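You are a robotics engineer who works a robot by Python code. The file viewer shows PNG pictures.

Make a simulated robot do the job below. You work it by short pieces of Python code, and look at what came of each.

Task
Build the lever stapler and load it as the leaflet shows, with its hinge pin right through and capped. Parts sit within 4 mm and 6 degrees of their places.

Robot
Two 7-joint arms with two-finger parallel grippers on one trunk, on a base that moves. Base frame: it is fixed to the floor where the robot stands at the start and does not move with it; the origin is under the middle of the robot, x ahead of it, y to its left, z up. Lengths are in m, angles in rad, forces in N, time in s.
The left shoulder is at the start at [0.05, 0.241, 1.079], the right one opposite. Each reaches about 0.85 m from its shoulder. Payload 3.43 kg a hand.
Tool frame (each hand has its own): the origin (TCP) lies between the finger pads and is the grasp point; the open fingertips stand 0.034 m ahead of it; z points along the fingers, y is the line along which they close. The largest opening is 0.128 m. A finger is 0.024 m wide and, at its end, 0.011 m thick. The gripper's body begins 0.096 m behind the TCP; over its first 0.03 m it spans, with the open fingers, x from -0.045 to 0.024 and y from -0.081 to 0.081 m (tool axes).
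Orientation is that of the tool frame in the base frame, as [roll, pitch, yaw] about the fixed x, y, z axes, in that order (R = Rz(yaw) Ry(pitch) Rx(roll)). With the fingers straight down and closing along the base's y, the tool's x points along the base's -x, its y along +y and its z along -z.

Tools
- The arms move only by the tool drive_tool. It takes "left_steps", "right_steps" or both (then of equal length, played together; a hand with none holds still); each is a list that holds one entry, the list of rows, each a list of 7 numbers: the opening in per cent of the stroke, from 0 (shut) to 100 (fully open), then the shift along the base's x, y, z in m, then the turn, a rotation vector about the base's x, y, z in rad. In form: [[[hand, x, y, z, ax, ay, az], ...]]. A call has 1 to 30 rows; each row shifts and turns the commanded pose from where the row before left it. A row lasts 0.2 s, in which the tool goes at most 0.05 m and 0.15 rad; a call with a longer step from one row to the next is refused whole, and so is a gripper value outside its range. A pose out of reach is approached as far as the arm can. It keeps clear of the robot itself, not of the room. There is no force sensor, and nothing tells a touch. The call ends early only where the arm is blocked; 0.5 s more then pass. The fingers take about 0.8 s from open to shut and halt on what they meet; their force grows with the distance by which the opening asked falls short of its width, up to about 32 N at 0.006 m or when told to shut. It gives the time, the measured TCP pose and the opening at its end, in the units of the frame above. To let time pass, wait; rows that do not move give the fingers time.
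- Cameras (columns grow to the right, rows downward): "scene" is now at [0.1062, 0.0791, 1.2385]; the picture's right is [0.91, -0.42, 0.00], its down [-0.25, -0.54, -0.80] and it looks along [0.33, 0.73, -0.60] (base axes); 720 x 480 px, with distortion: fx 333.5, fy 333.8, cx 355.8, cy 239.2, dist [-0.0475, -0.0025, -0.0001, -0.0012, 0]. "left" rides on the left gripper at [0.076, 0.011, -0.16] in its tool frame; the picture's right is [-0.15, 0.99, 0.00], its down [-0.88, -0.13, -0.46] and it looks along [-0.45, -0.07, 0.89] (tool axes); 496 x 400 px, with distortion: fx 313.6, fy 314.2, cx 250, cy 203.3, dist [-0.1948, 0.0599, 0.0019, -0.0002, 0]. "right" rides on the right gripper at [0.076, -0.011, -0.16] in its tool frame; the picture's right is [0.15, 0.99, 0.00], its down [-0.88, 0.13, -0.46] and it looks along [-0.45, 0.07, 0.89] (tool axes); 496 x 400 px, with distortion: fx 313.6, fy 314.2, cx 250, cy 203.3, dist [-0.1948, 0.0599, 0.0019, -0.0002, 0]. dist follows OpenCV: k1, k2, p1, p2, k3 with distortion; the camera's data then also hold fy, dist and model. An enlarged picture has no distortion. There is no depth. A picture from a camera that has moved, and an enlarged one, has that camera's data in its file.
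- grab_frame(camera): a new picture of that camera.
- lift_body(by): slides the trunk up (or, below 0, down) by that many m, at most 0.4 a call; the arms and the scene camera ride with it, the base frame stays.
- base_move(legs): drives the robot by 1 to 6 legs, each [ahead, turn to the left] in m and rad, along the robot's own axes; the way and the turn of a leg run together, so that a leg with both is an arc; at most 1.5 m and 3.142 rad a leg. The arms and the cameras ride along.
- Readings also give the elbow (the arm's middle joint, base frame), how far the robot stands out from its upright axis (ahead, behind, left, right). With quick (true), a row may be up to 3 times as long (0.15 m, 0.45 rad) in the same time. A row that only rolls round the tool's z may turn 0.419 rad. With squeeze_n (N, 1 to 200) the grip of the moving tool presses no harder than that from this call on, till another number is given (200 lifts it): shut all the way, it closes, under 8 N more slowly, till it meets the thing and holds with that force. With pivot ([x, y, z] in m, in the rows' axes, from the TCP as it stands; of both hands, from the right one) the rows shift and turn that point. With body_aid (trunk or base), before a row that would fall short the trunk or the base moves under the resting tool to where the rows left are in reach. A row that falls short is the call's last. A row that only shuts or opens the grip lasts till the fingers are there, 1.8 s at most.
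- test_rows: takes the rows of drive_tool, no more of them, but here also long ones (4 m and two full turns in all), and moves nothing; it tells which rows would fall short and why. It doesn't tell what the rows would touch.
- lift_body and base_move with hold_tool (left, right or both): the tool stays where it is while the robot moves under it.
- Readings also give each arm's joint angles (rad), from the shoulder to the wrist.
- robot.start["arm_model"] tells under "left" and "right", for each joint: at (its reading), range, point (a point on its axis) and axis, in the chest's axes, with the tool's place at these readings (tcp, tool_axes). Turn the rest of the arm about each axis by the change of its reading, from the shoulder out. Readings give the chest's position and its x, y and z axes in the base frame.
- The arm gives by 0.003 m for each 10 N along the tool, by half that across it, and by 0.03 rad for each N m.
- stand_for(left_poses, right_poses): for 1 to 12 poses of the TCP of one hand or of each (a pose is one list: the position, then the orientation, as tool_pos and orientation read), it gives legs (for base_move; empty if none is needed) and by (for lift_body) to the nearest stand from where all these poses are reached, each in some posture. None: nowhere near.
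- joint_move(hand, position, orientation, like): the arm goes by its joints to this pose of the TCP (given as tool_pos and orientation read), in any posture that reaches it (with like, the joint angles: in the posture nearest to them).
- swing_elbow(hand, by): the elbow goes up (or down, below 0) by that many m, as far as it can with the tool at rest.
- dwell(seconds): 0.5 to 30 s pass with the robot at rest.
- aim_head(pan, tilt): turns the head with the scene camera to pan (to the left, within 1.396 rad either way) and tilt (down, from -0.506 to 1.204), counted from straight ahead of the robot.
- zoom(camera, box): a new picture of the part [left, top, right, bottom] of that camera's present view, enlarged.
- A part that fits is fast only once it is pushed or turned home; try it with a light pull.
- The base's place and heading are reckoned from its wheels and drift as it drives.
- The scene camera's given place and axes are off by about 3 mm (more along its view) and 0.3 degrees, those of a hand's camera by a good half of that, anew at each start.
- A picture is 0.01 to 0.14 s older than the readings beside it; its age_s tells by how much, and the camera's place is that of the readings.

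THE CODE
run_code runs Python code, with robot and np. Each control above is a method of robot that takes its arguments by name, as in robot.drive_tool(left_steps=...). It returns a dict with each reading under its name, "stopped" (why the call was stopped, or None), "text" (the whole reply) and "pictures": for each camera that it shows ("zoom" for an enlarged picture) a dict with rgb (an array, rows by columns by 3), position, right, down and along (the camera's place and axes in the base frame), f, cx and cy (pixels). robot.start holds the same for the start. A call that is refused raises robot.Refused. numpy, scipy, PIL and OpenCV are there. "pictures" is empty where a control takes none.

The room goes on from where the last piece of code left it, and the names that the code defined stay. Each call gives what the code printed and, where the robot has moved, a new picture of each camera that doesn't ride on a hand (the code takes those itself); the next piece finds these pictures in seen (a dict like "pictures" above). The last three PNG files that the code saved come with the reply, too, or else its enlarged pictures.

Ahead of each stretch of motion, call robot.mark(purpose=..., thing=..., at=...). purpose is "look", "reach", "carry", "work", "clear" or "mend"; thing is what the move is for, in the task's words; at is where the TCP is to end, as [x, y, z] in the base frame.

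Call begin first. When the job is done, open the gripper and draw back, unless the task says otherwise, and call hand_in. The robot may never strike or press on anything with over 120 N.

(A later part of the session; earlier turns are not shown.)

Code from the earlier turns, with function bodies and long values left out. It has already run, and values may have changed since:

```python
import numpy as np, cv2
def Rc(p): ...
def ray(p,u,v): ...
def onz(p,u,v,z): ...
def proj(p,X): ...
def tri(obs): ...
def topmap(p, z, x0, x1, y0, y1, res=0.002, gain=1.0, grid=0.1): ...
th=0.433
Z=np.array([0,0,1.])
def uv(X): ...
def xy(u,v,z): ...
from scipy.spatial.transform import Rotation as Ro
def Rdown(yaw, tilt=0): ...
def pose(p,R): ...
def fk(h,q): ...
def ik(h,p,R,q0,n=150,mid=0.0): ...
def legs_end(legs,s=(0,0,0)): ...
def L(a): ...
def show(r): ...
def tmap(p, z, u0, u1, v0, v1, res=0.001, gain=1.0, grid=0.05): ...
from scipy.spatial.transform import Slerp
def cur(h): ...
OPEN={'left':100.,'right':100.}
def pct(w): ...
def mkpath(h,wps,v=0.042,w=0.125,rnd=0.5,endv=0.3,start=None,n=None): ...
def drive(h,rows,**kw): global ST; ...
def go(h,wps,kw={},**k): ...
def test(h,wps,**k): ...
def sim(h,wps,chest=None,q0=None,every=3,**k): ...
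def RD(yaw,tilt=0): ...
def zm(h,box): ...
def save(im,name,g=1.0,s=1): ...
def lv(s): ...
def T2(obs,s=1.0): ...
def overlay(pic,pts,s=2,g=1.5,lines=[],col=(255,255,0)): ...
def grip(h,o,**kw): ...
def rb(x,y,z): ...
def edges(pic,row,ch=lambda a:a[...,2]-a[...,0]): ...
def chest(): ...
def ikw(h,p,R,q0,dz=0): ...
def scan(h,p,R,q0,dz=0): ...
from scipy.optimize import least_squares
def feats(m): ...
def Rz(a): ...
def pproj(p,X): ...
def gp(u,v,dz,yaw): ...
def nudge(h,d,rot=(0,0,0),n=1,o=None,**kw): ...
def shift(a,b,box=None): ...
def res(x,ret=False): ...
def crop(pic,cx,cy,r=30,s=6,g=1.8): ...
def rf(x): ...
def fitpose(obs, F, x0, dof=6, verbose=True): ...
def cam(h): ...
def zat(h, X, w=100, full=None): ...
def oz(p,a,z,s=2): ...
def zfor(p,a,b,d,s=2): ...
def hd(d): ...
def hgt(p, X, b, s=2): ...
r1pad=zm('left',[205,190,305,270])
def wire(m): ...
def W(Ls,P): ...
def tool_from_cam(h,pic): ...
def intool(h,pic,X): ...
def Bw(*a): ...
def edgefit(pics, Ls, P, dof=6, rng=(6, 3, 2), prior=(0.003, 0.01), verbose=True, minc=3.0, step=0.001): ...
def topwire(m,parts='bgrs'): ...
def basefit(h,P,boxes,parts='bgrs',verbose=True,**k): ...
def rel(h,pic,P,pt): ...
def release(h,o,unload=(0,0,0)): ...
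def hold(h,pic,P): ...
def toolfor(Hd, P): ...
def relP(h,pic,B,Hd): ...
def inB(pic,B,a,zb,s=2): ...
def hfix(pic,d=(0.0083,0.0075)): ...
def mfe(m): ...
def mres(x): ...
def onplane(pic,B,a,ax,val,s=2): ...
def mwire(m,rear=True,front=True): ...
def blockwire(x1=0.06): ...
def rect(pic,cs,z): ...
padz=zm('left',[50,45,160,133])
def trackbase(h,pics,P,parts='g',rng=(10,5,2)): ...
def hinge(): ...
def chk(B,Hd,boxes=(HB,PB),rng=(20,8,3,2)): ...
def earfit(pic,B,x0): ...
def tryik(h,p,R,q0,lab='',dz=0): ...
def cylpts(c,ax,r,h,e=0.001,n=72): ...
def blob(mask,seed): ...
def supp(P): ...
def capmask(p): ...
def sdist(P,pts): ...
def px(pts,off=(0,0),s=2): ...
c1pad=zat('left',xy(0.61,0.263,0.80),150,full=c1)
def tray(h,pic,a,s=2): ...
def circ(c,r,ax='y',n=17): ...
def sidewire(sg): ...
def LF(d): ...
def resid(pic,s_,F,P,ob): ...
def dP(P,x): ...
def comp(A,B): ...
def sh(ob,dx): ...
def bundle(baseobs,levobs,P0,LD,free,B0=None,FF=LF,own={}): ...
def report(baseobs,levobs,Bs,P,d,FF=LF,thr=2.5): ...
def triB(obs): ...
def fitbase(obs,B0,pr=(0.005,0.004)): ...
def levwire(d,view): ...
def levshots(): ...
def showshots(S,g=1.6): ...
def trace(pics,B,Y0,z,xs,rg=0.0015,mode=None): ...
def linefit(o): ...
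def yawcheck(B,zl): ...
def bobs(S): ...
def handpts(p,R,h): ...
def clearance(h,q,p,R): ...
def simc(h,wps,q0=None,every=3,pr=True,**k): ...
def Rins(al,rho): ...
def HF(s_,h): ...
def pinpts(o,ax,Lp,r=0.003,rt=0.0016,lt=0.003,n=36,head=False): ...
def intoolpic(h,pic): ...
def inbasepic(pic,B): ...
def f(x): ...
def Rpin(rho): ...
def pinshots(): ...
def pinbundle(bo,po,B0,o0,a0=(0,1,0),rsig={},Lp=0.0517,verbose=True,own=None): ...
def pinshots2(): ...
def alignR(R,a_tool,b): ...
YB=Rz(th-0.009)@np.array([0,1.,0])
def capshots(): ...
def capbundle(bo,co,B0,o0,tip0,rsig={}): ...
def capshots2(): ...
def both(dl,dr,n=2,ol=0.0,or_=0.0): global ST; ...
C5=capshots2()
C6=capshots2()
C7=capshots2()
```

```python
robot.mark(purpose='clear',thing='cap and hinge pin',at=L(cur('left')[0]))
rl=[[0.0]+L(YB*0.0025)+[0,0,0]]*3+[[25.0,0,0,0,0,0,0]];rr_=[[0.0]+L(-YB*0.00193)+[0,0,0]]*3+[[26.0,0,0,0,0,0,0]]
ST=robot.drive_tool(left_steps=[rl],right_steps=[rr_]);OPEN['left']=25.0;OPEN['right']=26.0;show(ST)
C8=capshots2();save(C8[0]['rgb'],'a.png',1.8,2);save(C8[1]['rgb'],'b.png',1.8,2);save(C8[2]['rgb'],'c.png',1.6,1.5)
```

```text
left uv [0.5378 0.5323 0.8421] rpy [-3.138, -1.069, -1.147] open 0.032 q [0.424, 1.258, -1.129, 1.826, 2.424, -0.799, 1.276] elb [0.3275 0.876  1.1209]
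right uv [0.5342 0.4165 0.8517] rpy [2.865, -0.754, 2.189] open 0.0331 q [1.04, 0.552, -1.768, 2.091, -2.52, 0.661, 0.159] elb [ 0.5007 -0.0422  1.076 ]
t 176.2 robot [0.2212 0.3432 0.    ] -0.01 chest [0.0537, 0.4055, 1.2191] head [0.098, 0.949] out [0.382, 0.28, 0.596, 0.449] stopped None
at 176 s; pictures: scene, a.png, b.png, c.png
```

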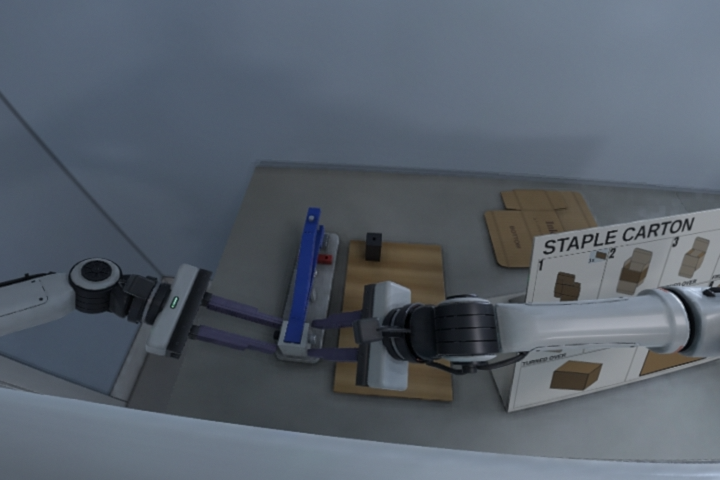

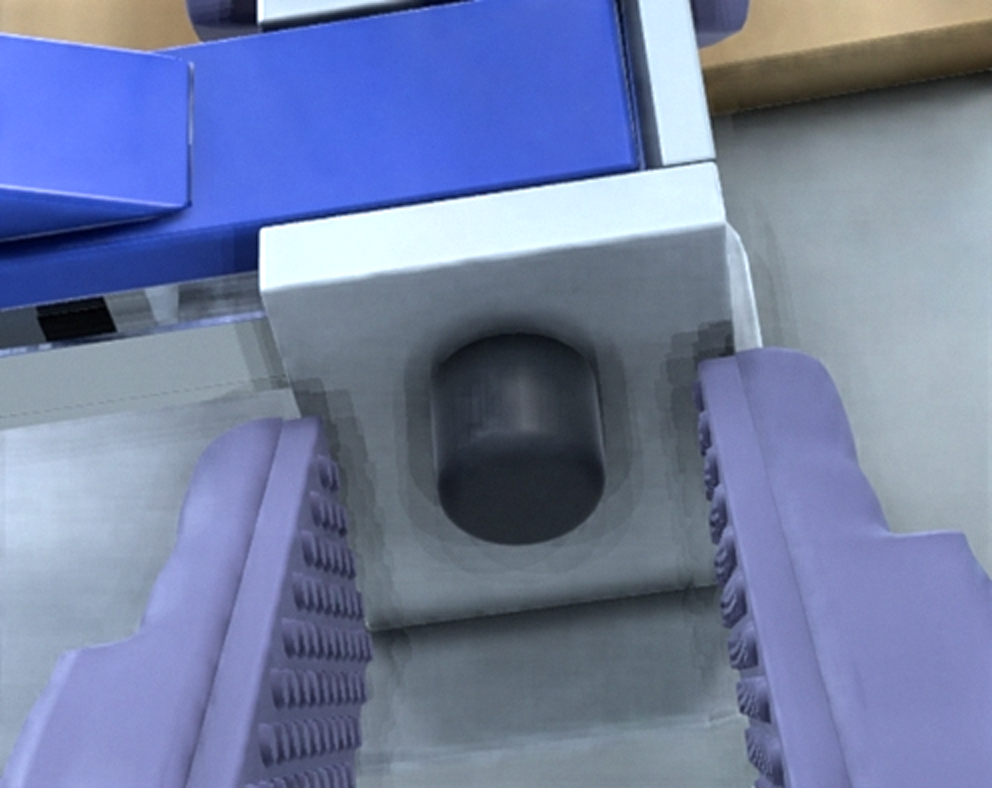

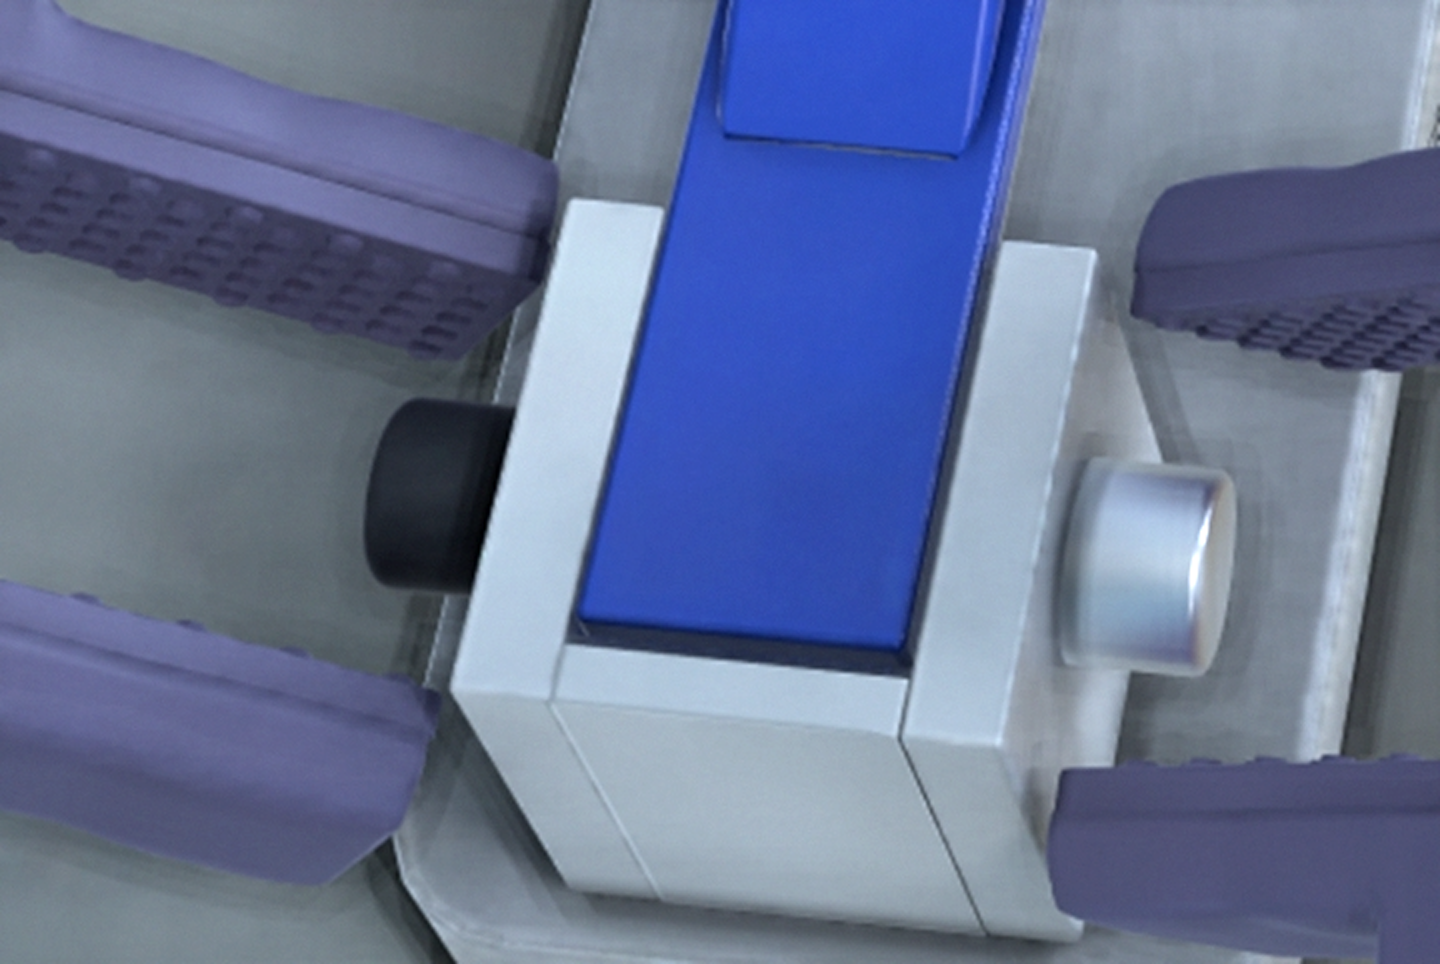

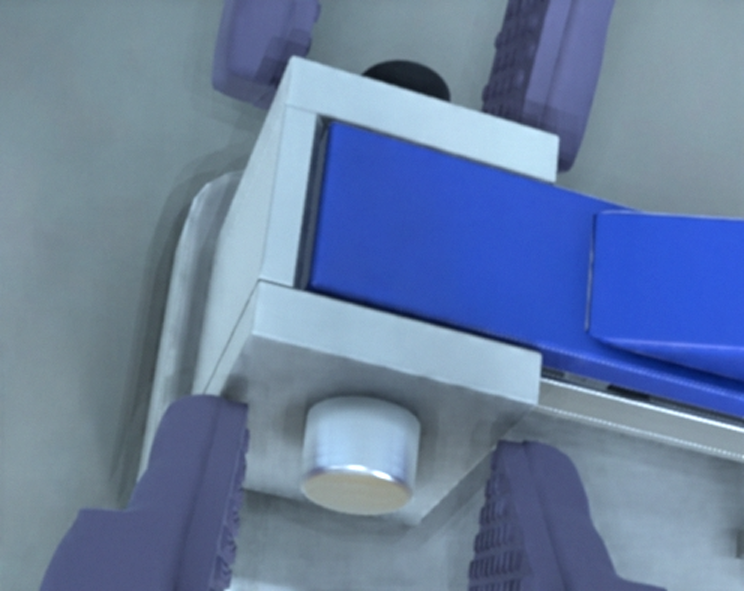

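```python
save(np.hstack([padz['rgb'][:394],r1pad['rgb'][:394]]),'a.png',1.8,1.5);print(uv(padz['position']),uv(r1pad['position']),padz['rgb'].shape)
Rw2=RD(np.pi/2,-1.25);pw2=xy(0.64,0.65,0.91);p0,R0=cur('left')
wl=[(p0+YB*0.035+Z*0.004,R0,25),(pw2,Rw2,25)];sim('left',wl);test('left',wl)
```

```text
[0.5662 0.3612 1.0189] [0.7462 0.3385 1.0464] (394, 496, 3)
3 tcp [0.58 0.61 0.88] elb [0.33 0.88 1.13] wr [0.59 0.82 0.97] [ 0.48  1.26 -1.04  1.55  2.59 -1.13  1.17] e0.000
6 tcp [0.64 0.65 0.91] elb [0.37 0.86 1.11] wr [0.64 0.87 0.98] [ 0.62  1.14 -0.99  1.22  2.62 -1.43  1.19] e0.000
6 every row is in reach
at 176 s; pictures: scene, a.png
```

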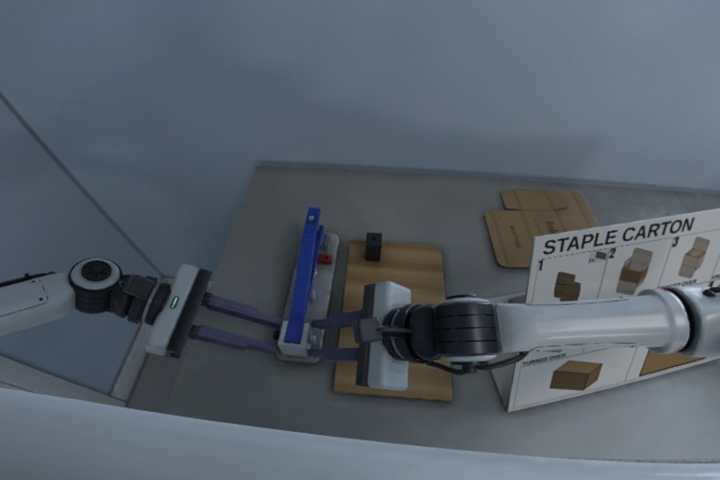

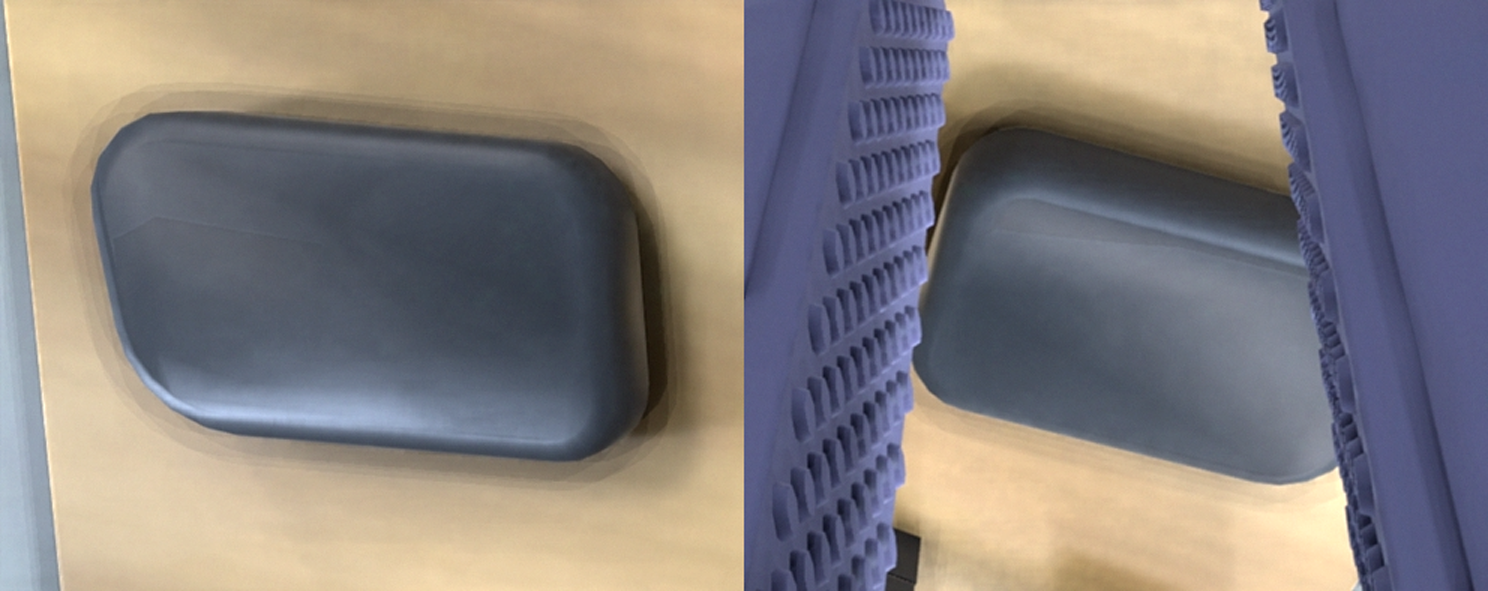

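```python
def padpts(a,b,h,rc,re,rb=0.001):
    t=np.linspace(0,np.pi/2,7);out=[]
    prof=[(rb*(1-np.sin(q)),rb*(1-np.cos(q))) for q in t[::3]]+[(re*(1-np.cos(q)),h-re+re*np.sin(q)) for q in t]
    for ins,z in prof:
        ring=[]
        for k,(sx,sy) in enumerate(((1,1),(-1,1),(-1,-1),(1,-1))):
            for q in t+k*np.pi/2: ring.append((sx*(a/2-rc)+(rc-ins)*np.cos(q),sy*(b/2-rc)+(rc-ins)*np.sin(q),z))
        out.append(ring+ring[:1])
    return np.array(out)
pobs=[(padz,px([(91,190),(110,140),(170,112),(350,123),(550,140),(600,160),(636,205),(648,380),(630,435),(570,461),(400,448),(235,434),(165,404),(122,345)],s=1.5)),
 (r1pad,px([(1030,126),(970,145),(1150,157),(1290,195),(912,350),(945,403),(1100,442),(1290,485),(1335,468),(945,195)],(-744,0),1.5)),
 (c1pad,px([(935,310),(1020,130),(1100,10),(1250,15),(1360,125),(1371,200),(1350,252),(1270,345),(1190,440),(1135,470),(1080,458),(975,392)],(-744,0),1.5))]
def f(x):
    P=padpts(*x[:5],rb=x[8]).reshape(-1,3)@Rz(th+x[5]).T+xy(x[6],x[7],0.79)
    return np.concatenate([sdist(pproj(p,P+x[9+3*k:12+3*k]),o) for k,(p,o) in enumerate(pobs)]+[x[9:]/0.0015,[(x[8]-0.001)/0.001]])
s=least_squares(f,[0.06,0.035,0.015,0.008,0.004,-np.pi/2+0.18,0.61,0.263,0.001]+[0]*9,x_scale=0.001,loss='soft_l1');PX=s.x;print(np.round(PX[:9],4),np.round(PX[9:]*1000,1),np.abs(s.fun).max())
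PAD=xy(PX[6],PX[7],0.79)
Rpd=RD(PX[5]);ppd=PAD+Z*(0.0337+0.003)
p0,R0=cur('right')
wr=[(p0-YB*0.018+Z*0.016,R0,26),(xy(0.58,0.315,0.885),Slerp([0,1],Ro.from_matrix([R0,Rpd]))(0.7).as_matrix(),40),(ppd+Z*0.04,Rpd,43)]
q=simc('right',wr+[(ppd,Rpd)],every=1);test('right',wr+[(ppd,Rpd)])
PEG=Bw(0.203,0,0.097);pq=PEG+Z*0.0367
q=simc('right',[(ppd+Z*0.07,Rpd),(xy(0.68,0.37,0.965),RD(-0.6)),(pq+Z*0.03,RD(-0.009)),(pq,RD(-0.009))],q0=q,start=(ppd,Rpd),every=2)
```

```text
[ 0.0596  0.036   0.0221  0.0094  0.0139 -1.4214  0.6101  0.2632  0.0015] [-0.1  2.  -0.6 -0.9 -2.4  1.4  1.1  0.1  0.5] 4.577732561251423
1 tcp [0.54 0.4  0.86] elb [ 0.5  -0.06  1.09] wr [0.5  0.24 1.03] [ 1.08  0.6  -1.77  2.13 -2.48  0.65  0.14] [0.047 0.128 0.88 ] e0.000
2 tcp [0.54 0.38 0.87] elb [ 0.51 -0.06  1.12] wr [0.51 0.24 1.05] [ 1.2   0.6  -1.81  2.15 -2.32  0.73  0.1 ] [0.048 0.113 0.902] e0.000
3 tcp [0.55 0.36 0.87] elb [ 0.52 -0.05  1.14] wr [0.53 0.24 1.07] [ 1.31  0.58 -1.83  2.14 -2.17  0.81  0.04] [0.046 0.102 0.918] e0.000
4 tcp [0.56 0.35 0.88] elb [ 0.53 -0.05  1.17] wr [0.54 0.25 1.09] [ 1.39  0.56 -1.85  2.11 -2.03  0.9  -0.01] [0.045 0.092 0.934] e0.000
5 tcp [0.57 0.33 0.88] elb [ 0.54 -0.04  1.18] wr [0.56 0.25 1.1 ] [ 1.46  0.53 -1.86  2.07 -1.9   0.99 -0.07] [0.049 0.084 0.949] e0.000
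6 tcp [0.58 0.31 0.88] elb [ 0.55 -0.03  1.2 ] wr [0.57 0.26 1.11] [ 1.51  0.49 -1.87  2.02 -1.81  1.08 -0.14] [0.051 0.076 0.96 ] e0.000
7 tcp [0.6  0.29 0.87] elb [ 0.55 -0.02  1.2 ] wr [0.59 0.26 1.11] [ 1.54  0.47 -1.9   1.94 -1.74  1.16 -0.21] [0.047 0.067 0.962] e0.000
8 tcp [0.61 0.27 0.86] elb [ 0.56 -0.01  1.2 ] wr [0.61 0.27 1.1 ] [ 1.53  0.42 -1.93  1.86 -1.72  1.22 -0.26] [0.036 0.063 0.955] e0.000
9 tcp [0.61 0.26 0.84] elb [ 0.56 -0.01  1.19] wr [0.61 0.26 1.07] [ 1.5   0.42 -1.96  1.82 -1.75  1.19 -0.28] [0.017 0.057 0.934] e0.000
10 tcp [0.61 0.26 0.83] elb [ 0.56 -0.01  1.18] wr [0.61 0.26 1.06] [ 1.48  0.42 -1.97  1.81 -1.77  1.17 -0.28] [0.009 0.057 0.923] e0.000
 rows 10 min clear [0.009 0.057 0.88 ] emax 0.0000 q [ 1.48  0.42 -1.97  1.81 -1.77  1.17 -0.28] elb [ 0.56 -0.01  1.18]
10 every row is in reach
2 tcp [0.61 0.27 0.88] elb [ 0.55 -0.01  1.22] wr [0.61 0.27 1.12] [ 1.58  0.44 -1.9   1.88 -1.66  1.26 -0.28] [0.054 0.06  0.981] e0.000
4 tcp [0.63 0.29 0.91] elb [0.56 0.01 1.23] wr [0.63 0.29 1.15] [ 1.63  0.37 -1.85  1.79 -1.58  1.3  -0.52] [0.082 0.06  1.01 ] e0.000
6 tcp [0.65 0.32 0.93] elb [0.57 0.04 1.24] wr [0.65 0.32 1.17] [ 1.64  0.27 -1.81  1.66 -1.52  1.35 -0.8 ] [0.108 0.071 1.03 ] e0.000
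8 tcp [0.67 0.35 0.95] elb [0.58 0.07 1.24] wr [0.67 0.35 1.19] [ 1.65  0.16 -1.77  1.51 -1.48  1.39 -1.08] [0.127 0.099 1.049] e0.000
10 tcp [0.69 0.39 0.96] elb [0.58 0.11 1.24] wr [0.69 0.39 1.2 ] [ 1.65  0.04 -1.74  1.31 -1.45  1.43 -1.39] [0.136 0.148 1.06 ] e0.000
12 tcp [0.71 0.43 0.96] elb [0.57 0.16 1.23] wr [0.71 0.43 1.2 ] [ 1.62 -0.13 -1.72  1.03 -1.45  1.46 -1.73] [0.125 0.195 1.06 ] e0.000
14 tcp [0.74 0.46 0.96] elb [0.55 0.23 1.22] wr [0.74 0.46 1.19] [ 1.58 -0.35 -1.72  0.64 -1.45  1.49 -2.13] [0.127 0.236 1.054] e0.000
16 tcp [0.74 0.47 0.93] elb [0.55 0.23 1.19] wr [0.74 0.47 1.17] [ 1.46 -0.37 -1.57  0.59 -1.66  1.5  -2.17] [0.106 0.245 1.028] e0.005
 rows 16 min clear [0.026 0.057 0.945] emax 0.0047 q [ 1.46 -0.37 -1.57  0.59 -1.66  1.5  -2.17] elb [0.55 0.23 1.19]
at 176 s; pictures: scene
```

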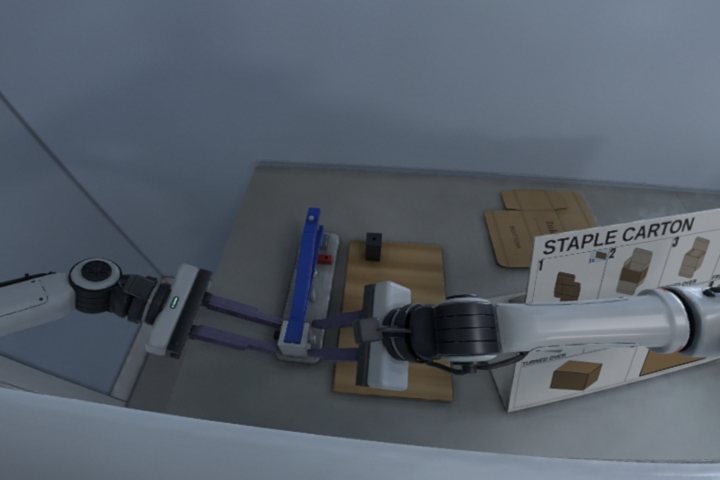

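```python
for tl_ in (0.3,0.45):
    print('tilt',tl_);Rpd=RD(PX[5],tl_);pad_in=np.array([0.0105*np.cos(0),0,0.0337])+Rpd.T@(-Z*0.003)+Rpd.T@(Rz(th+PX[5])@[0.004,0,0]);ppd=PAD-Rpd@pad_in;print(pad_in,uv(ppd))
    wr=[(p0-YB*0.018+Z*0.016,R0,26),(xy(0.58,0.33,0.89),Slerp([0,1],Ro.from_matrix([R0,Rpd]))(0.7).as_matrix(),40),(ppd+Z*0.04,Rpd,43)]
    q=simc('right',wr+[(ppd,Rpd)],every=3);test('right',wr+[(ppd,Rpd)])
    Rq=RD(-0.009,tl_);pq=PEG-Rq@pad_in
    q=simc('right',[(ppd+Z*0.07,Rpd),(xy(0.67,0.38,0.965),RD(-0.6,tl_)),(pq+Z*0.03,Rq),(pq,Rq)],q0=q,start=(ppd,Rpd),every=4)
```

```text
tilt 0.3
[0.00756521 0.         0.03774809] [0.6095 0.2671 0.8283]
3 tcp [0.55 0.38 0.87] elb [ 0.53 -0.04  1.14] wr [0.52 0.26 1.08] [ 1.28  0.53 -1.81  2.14 -2.22  0.88  0.11] [0.051 0.117 0.918] e0.000
6 tcp [0.57 0.34 0.89] elb [0.56 0.01 1.18] wr [0.55 0.3  1.12] [ 1.47  0.37 -1.82  2.02 -1.9   1.19  0.02] [0.065 0.116 0.962] e0.000
9 tcp [0.6  0.29 0.88] elb [0.57 0.05 1.2 ] wr [0.59 0.33 1.11] [ 1.54  0.24 -1.9   1.82 -1.73  1.43 -0.11] [0.068 0.106 0.963] e0.000
12 tcp [0.61 0.27 0.83] elb [0.57 0.06 1.18] wr [0.6  0.34 1.05] [ 1.47  0.18 -2.    1.68 -1.78  1.44 -0.16] [0.035 0.091 0.912] e0.000
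 rows 12 min clear [0.035 0.091 0.881] emax 0.0000 q [ 1.47  0.18 -2.    1.68 -1.78  1.44 -0.16] elb [0.57 0.06 1.18]
12 every row is in reach
4 tcp [0.63 0.3  0.92] elb [0.58 0.08 1.23] wr [0.6  0.36 1.14] [ 1.63  0.15 -1.88  1.72 -1.67  1.55 -0.36] [0.103 0.098 0.999] e0.000
8 tcp [0.66 0.36 0.95] elb [0.58 0.12 1.25] wr [0.61 0.41 1.18] [ 1.69  0.01 -1.82  1.58 -1.68  1.52 -0.84] [0.141 0.121 1.037] e0.000
12 tcp [0.71 0.43 0.96] elb [0.57 0.16 1.25] wr [0.64 0.45 1.19] [ 1.67 -0.13 -1.79  1.31 -1.71  1.41 -1.41] [0.141 0.199 1.048] e0.000
16 tcp [0.74 0.47 0.93] elb [0.56 0.2  1.22] wr [0.67 0.47 1.16] [ 1.59 -0.24 -1.82  1.06 -1.73  1.29 -1.78] [0.118 0.23  1.018] e0.000
 rows 16 min clear [0.049 0.091 0.935] emax 0.0000 q [ 1.59 -0.24 -1.82  1.06 -1.73  1.29 -1.78] elb [0.56 0.2  1.22]
tilt 0.45
[0.00820311 0.         0.0381412 ] [0.6088 0.2723 0.8279]
3 tcp [0.55 0.38 0.87] elb [ 0.53 -0.04  1.13] wr [0.52 0.26 1.07] [ 1.27  0.52 -1.8   2.15 -2.24  0.9   0.12] [0.052 0.12  0.917] e0.000
6 tcp [0.57 0.35 0.88] elb [0.56 0.02 1.18] wr [0.54 0.31 1.11] [ 1.45  0.34 -1.81  2.02 -1.93  1.22  0.06] [0.066 0.124 0.96 ] e0.000
9 tcp [0.59 0.31 0.88] elb [0.58 0.07 1.2 ] wr [0.57 0.36 1.11] [ 1.53  0.16 -1.87  1.81 -1.75  1.48 -0.04] [0.078 0.127 0.967] e0.000
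12 tcp [0.61 0.27 0.84] elb [0.58 0.1  1.18] wr [0.59 0.37 1.05] [ 1.48  0.05 -2.01  1.59 -1.75  1.58 -0.13] [0.051 0.112 0.914] e0.000
13 tcp [0.61 0.27 0.83] elb [0.57 0.11 1.17] wr [0.59 0.37 1.04] [ 1.46  0.05 -2.02  1.57 -1.76  1.56 -0.13] [0.044 0.112 0.903] e0.000
 rows 13 min clear [0.044 0.112 0.881] emax 0.0000 q [ 1.46  0.05 -2.02  1.57 -1.76  1.56 -0.13] elb [0.57 0.11 1.17]
13 every row is in reach
4 tcp [0.62 0.3  0.92] elb [0.58 0.11 1.23] wr [0.59 0.4  1.13] [ 1.62  0.02 -1.91  1.65 -1.69  1.66 -0.31] [0.108 0.117 0.99 ] e0.000
8 tcp [0.66 0.36 0.95] elb [0.57 0.14 1.25] wr [0.58 0.43 1.17] [ 1.7  -0.07 -1.87  1.58 -1.75  1.59 -0.75] [0.146 0.133 1.028] e0.000
12 tcp [0.7  0.43 0.96] elb [0.57 0.17 1.25] wr [0.6  0.46 1.18] [ 1.7  -0.16 -1.85  1.41 -1.83  1.42 -1.26] [0.149 0.199 1.039] e0.000
16 tcp [0.73 0.47 0.93] elb [0.57 0.19 1.23] wr [0.63 0.47 1.15] [ 1.62 -0.23 -1.89  1.23 -1.88  1.25 -1.57] [0.126 0.225 1.008] e0.000
 rows 16 min clear [0.058 0.112 0.925] emax 0.0000 q [ 1.62 -0.23 -1.89  1.23 -1.88  1.25 -1.57] elb [0.57 0.19 1.23]
at 176 s; pictures: scene
```

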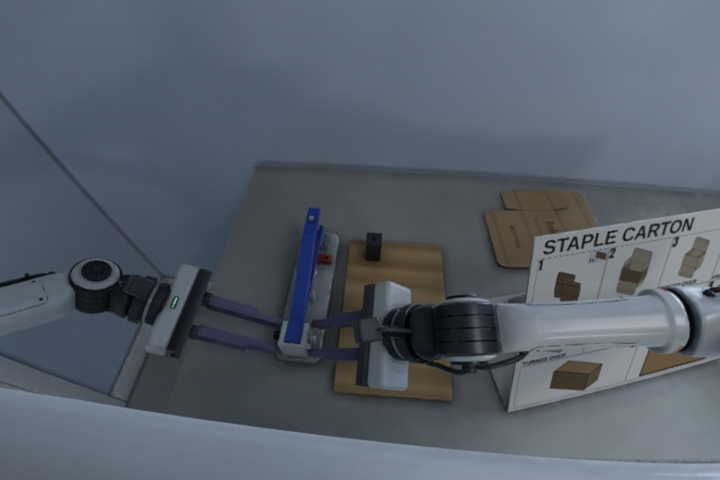

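```python
tl_=0.4;Rpd=RD(PX[5],tl_);pad_in=np.array([0.0115,0,0.0337])+Rpd.T@(-Z*0.003)+Rpd.T@(Rz(th+PX[5])@[0.004,0,0]);ppd=PAD-Rpd@pad_in
p0,R0=cur('right')
wr=[(p0-YB*0.018+Z*0.016,R0,26),(xy(0.58,0.33,0.89),Slerp([0,1],Ro.from_matrix([R0,Rpd]))(0.7).as_matrix(),40),(ppd+Z*0.035-Rpd[:,2]*0.005,Rpd,43)]
rr_,Pk,Rk=mkpath('right',wr,rnd=0.4);rl,_,_=mkpath('left',wl,n=len(rr_),rnd=0.4);print(len(rr_),len(rl),np.round([uv(p) for p in Pk[:3]],3))
print(robot.test_rows(left_steps=[rl],right_steps=[rr_])['text'])
robot.mark(purpose='reach',thing='pad',at=L(ppd))
ST=robot.drive_tool(left_steps=[rl],right_steps=[rr_]);OPEN['right']=43.0;show(ST);print(clearance('right',np.array(ST['right_joint angles']),*cur('right')))
d1=cam('right');d1z=zat('right',PAD+Z*0.01,150,full=d1);d1l=cam('left');d1lz=zat('left',PAD+Z*0.01,83,full=d1l)
save(d1z['rgb'],'a.png',1.6,2);save(np.hstack([d1l['rgb'][:394],d1lz['rgb'][:394]]),'b.png',1.6,1.5)
```

```text
12 12 [[0.534 0.416 0.852]
 [0.535 0.402 0.863]
 [0.54  0.389 0.871]]
every row is in reach
left uv [0.6394 0.6481 0.9118] rpy [-3.134, -1.251, -1.146] open 0.032 q [0.604, 1.136, -0.969, 1.222, 2.609, -1.424, 1.189] elb [0.362  0.8601 1.1055]
right uv [0.6085 0.2711 0.8688] rpy [3.139, 0.401, 2.148] open 0.0542 q [1.525, 0.119, -1.957, 1.677, -1.721, 1.581, -0.131] elb [0.5776 0.0819 1.1968]
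t 179.2 robot [0.2212 0.3433 0.    ] -0.01 chest [0.0538, 0.4061, 1.2206] head [0.098, 0.949] out [0.482, 0.28, 0.584, 0.317] stopped None
(np.float64(0.06468559997389677), np.float64(0.1067401194712917), np.float64(0.9464420781966594))
at 179 s; pictures: scene, a.png, b.png
```

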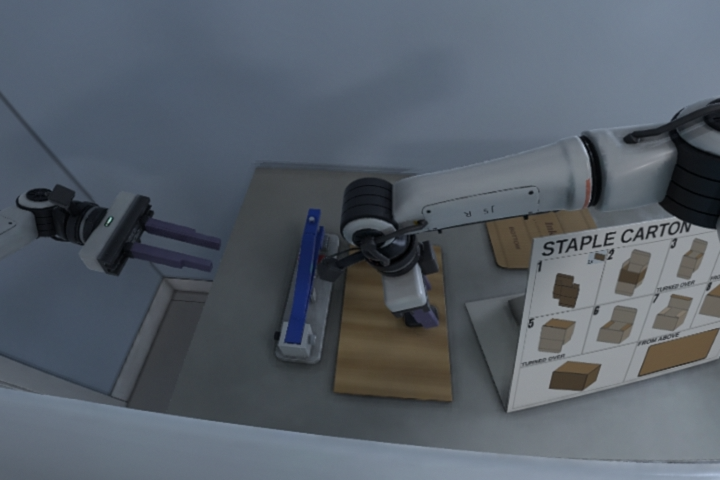

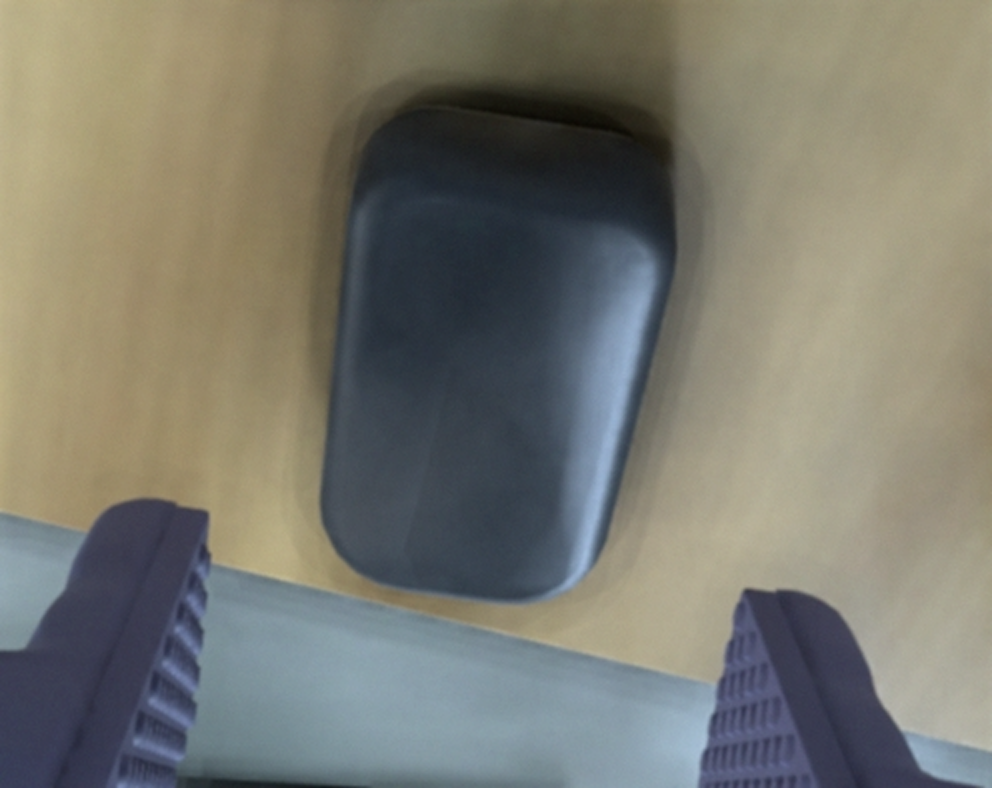

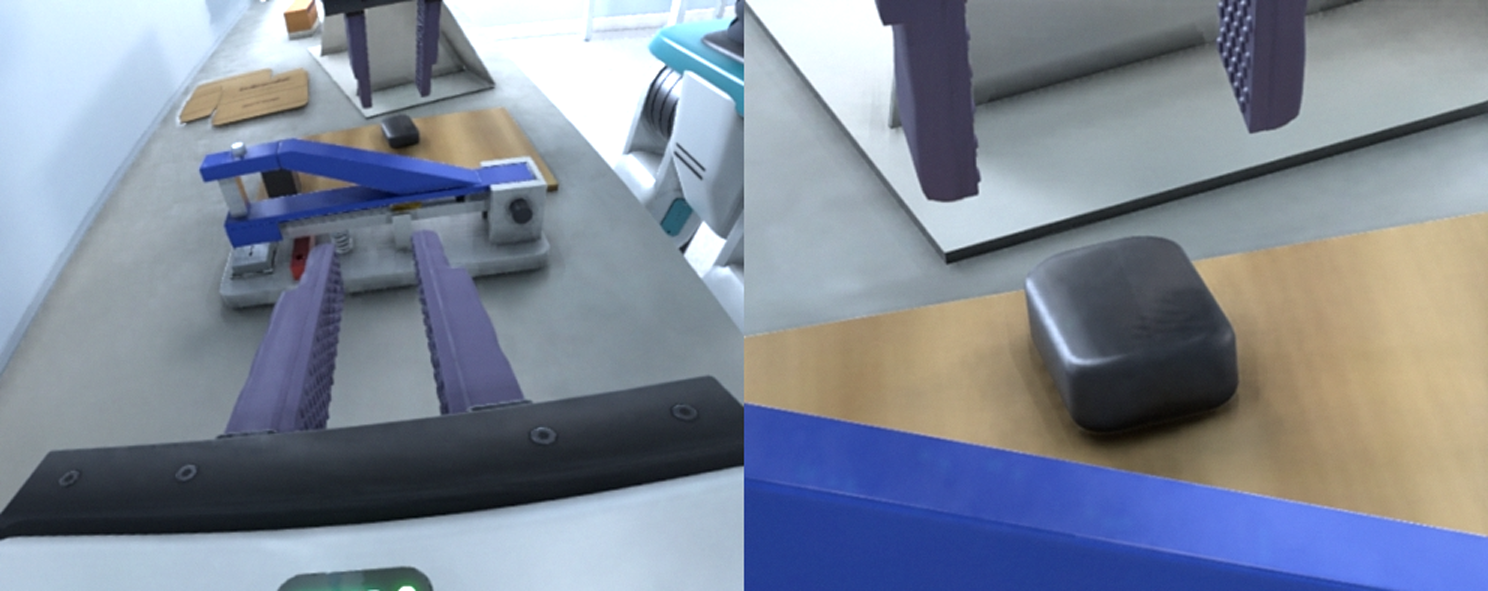

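```python
pobs2=pobs+[(d1z,px([(430,107),(385,125),(357,180),(338,330),(320,505),(332,545),(370,581),(450,597),(530,602),(575,585),(603,545),(640,415),(676,255),(672,185),(650,147),(615,132),(530,119)])),
 (d1lz,px([(1025,285),(1035,265),(1075,249),(1140,236),(1175,243),(1205,285),(1236,340),(1238,385),(1222,405),(1160,421),(1095,433),(1073,418),(1031,325)],(-744,0),1.5))]
def padm(d):
    P=padpts(*d[:5],rb=d[5]).reshape(-1,3);top=np.array([(x,y,d[2]+d[6]*(1-(x/(d[0]/2-d[4]))**2)*(1-0.5*(y/(d[1]/2-d[4]))**2)) for x in np.linspace(-1,1,9)*(d[0]/2-d[4]-0.002) for y in np.linspace(-1,1,5)*(d[1]/2-d[4]-0.002)])
    return np.vstack([P,top])
def f(x):
    P=padm(x[:7])@Rz(th+x[7]).T+xy(x[8],x[9],0.79)
    return np.concatenate([sdist(pproj(p,P+x[10+3*k:13+3*k]),o) for k,(p,o) in enumerate(pobs2)]+[x[10:]/0.0015,[(x[4]-0.004)/0.002,(x[5]-0.002)/0.002,x[6]/0.002]])
s=least_squares(f,[0.06,0.036,0.018,0.009,0.004,0.002,0.0005,PX[5],0.61,0.263]+[0]*15,x_scale=0.001,loss='soft_l1');PY=s.x;print(np.round(PY[:10],4),np.round(PY[10:]*1000,1),np.abs(s.fun).max(),np.sqrt(np.mean(s.fun**2)))
PD=PY[:7]
def fitpad(pic,o,P0,zs=0.0015):
    def f(x): return np.r_[sdist(pproj(pic,padm(PD)@(Rz(x[3])@P0[1]).T+P0[0]+x[:3]),o),x[:2]/0.004,x[2]/zs]
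    s=least_squares(f,np.zeros(4),x_scale=0.001,loss='soft_l1');print('pad',uv(P0[0]+s.x[:3]),'dyaw',round(s.x[3],4),'max',round(np.abs(s.fun).max(),1));return P0[0]+s.x[:3],Rz(s.x[3])@P0[1]
PP=fitpad(d1z,pobs2[3][1],(xy(PY[8],PY[9],0.79),Rz(th+PY[7])))
Hd=hold('right',d1z,PP);print(Hd[0],Hd[1][:,0],uv(tool_from_cam('right',d1z)[0]))
save(overlay(d1z,[],2,1.6,[r@PP[1].T+PP[0] for r in padpts(*PD[:5],rb=PD[5])[[2,3,9]]]),'a.png')
```

```text
[ 0.0596  0.0357  0.0156  0.0096  0.0054  0.0009  0.     -1.422   0.6094  0.2638] [ 0.6  1.8 -0.3  0.3 -2.4  2.6  1.9 -0.2  0.8 -1.   1.  -0.3 -2.1 -0.5 -2. ] 3.161152959721875 1.1393826036729624
pad [0.6089 0.2651 0.7897] dyaw -0.005 max 1.8
[ 0.02522374 -0.00048893  0.07353747] [-0.92104725 -0.00371616  0.38960247] [0.6085 0.2706 0.8672]
at 179 s; pictures: a.png
```

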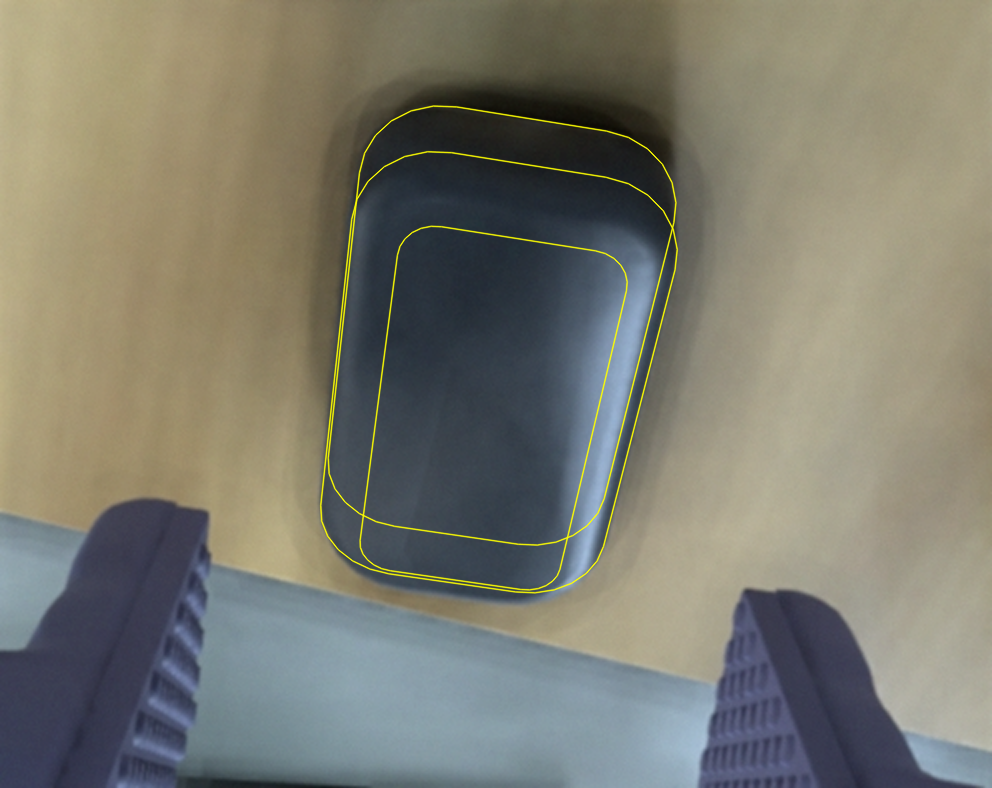

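```python
p,R=cur('right');pad_in=np.array([0.0123,0,0.0337])+R.T@(-Z*0.003)+R.T@(PP[1]@[0.004,0,0]);d=R@(Hd[0]-pad_in);print(pad_in,uv(d))
go('right',[(p+d,R,40,0.022)])
print(clearance('right',np.array(ST['right_joint angles']),*cur('right')))
d2=cam('right');d2z=zat('right',PP[0]+Z*0.01,150,full=d2);d2l=zat('left',PP[0]+Z*0.01,60)
save(overlay(d2z,[],2,1.6,[r@PP[1].T+PP[0] for r in padpts(*PD[:5],rb=PD[5])[[2,3]]]),'a.png');save(d2l['rgb'],'b.png',1.6,1.5)
```

```text
[ 0.00978833 -0.00001256  0.03802335] [-0.0004  0.0003 -0.0387]
right rows 3 err mm [ 1.2  0.2 -1.7] rot [-0.     0.002 -0.001] at [0.6093 0.2716 0.8284] open 0.0511 q [1.454, 0.091, -2.007, 1.611, -1.778, 1.527, -0.133] elb [0.5741 0.0895 1.1785]
(np.float64(0.04198648696509609), np.float64(0.1066416363115325), np.float64(0.9061988735930385))
at 180 s; pictures: scene, a.png, b.png
```

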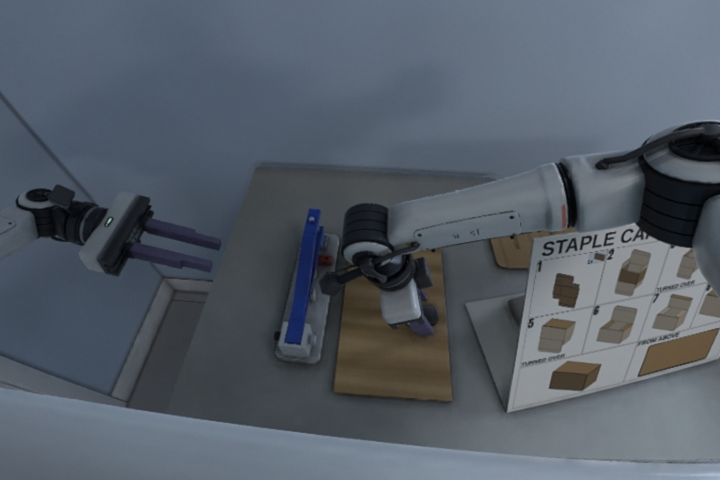

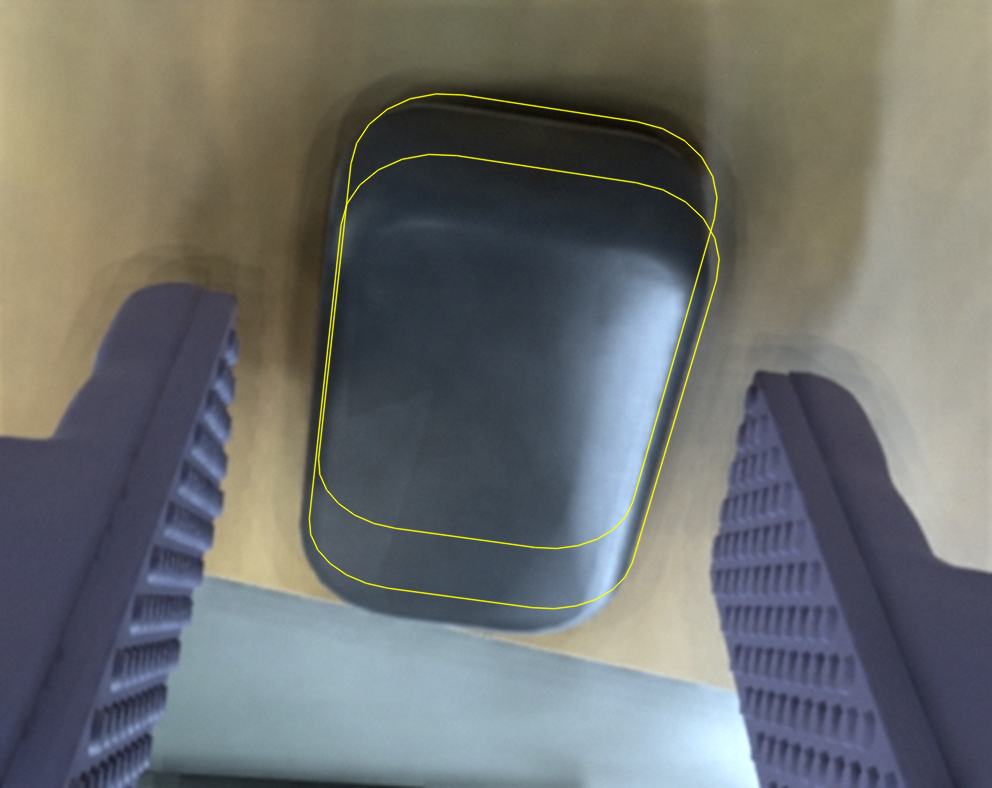

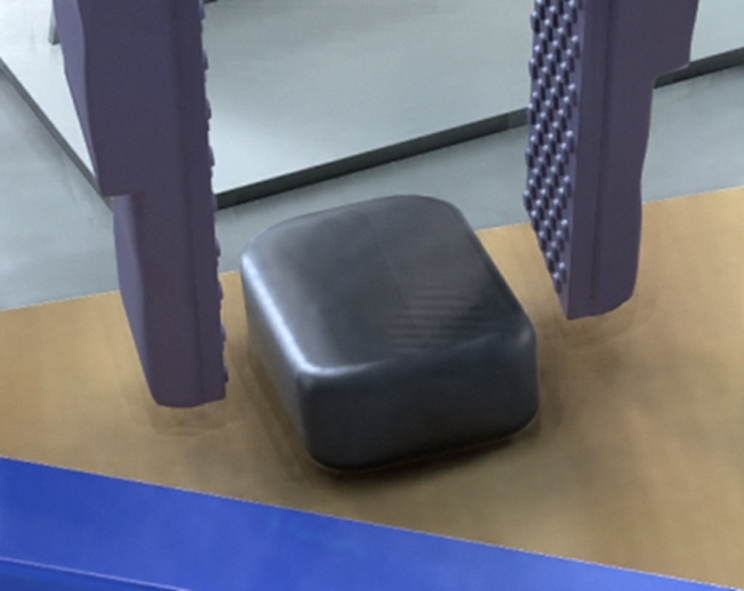

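```python
grip('right',0)
d3=cam('right');d3z=zat('right',PP[0]+Z*0.01,150,full=d3);d3l=zat('left',PP[0]+Z*0.01,60)
save(d3z['rgb'],'a.png',1.9,2);save(d3l['rgb'],'b.png',1.6,2)
```

```text
opening 0.0339 [0.6091 0.2717 0.8284] [3.141, 0.399, 2.148]
at 181 s; pictures: scene, a.png, b.png
```

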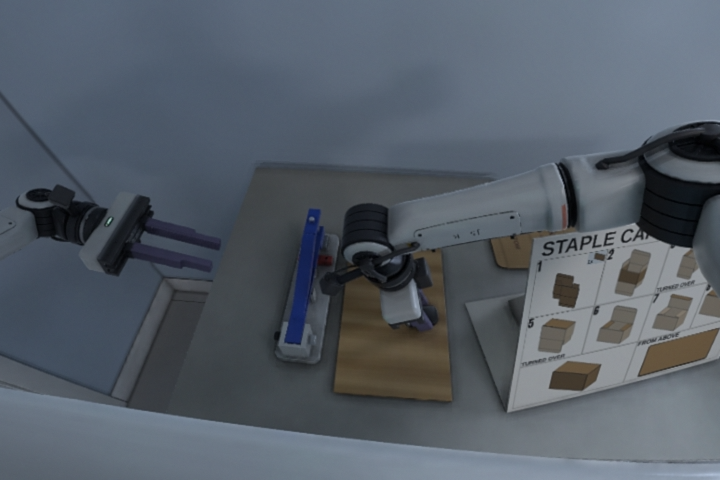

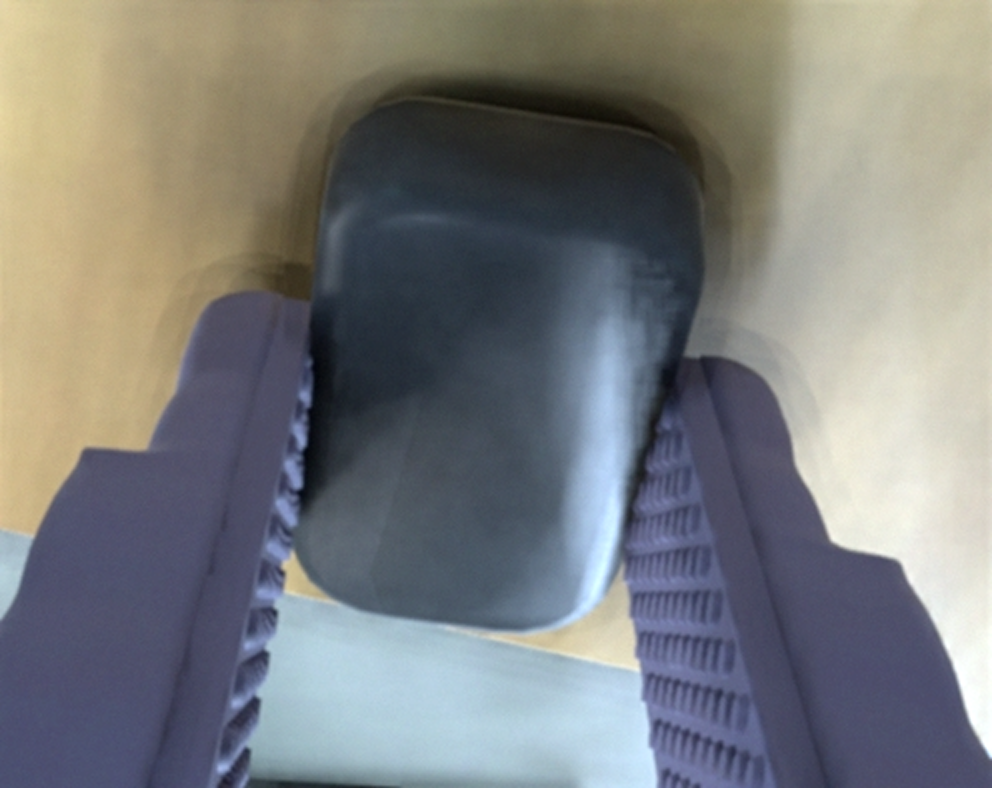

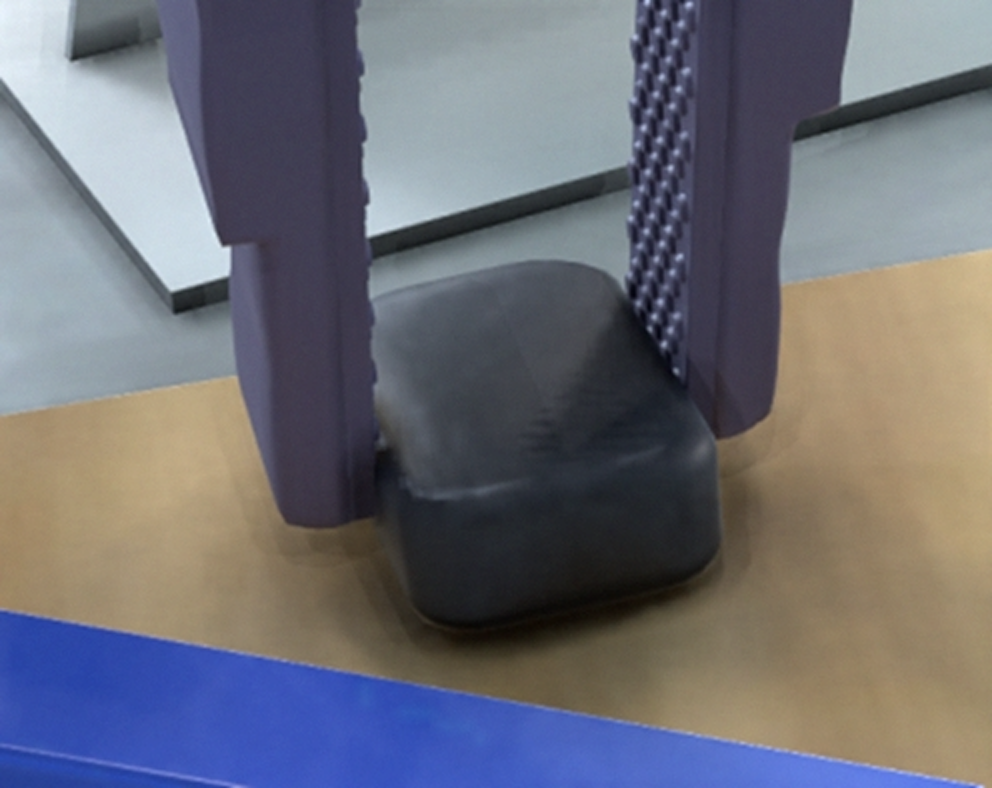

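```python
o=px([(420,97),(365,118),(331,165),(313,290),(296,545),(320,592),(380,616),(530,632),(580,617),(612,580),(690,340),(705,240),(698,180),(665,142),(620,126),(520,112)])
PP=fitpad(d3z,o,PP);padH=hold('right',d3z,PP);print(padH[0],padH[1][:,0])
f_=cam('left');g1l=zat('left',Bw(0.2,0,0.103),100,full=f_);g1h=zat('scene',Bw(0.2,0,0.1),60);g1b=zat('left',Bw(0,0.01,0.03),90,full=f_)
save(g1l['rgb'],'a.png',1.6,2);save(g1h['rgb'],'b.png',1.6,2);save(g1b['rgb'],'c.png',1.6,2)
```

```text
pad [0.6081 0.2642 0.7905] dyaw -0.0056 max 2.3
[ 0.00906819 -0.00030671  0.03771296] [-0.92114021 -0.01024786  0.38912953]
at 181 s; pictures: a.png, b.png, c.png
```

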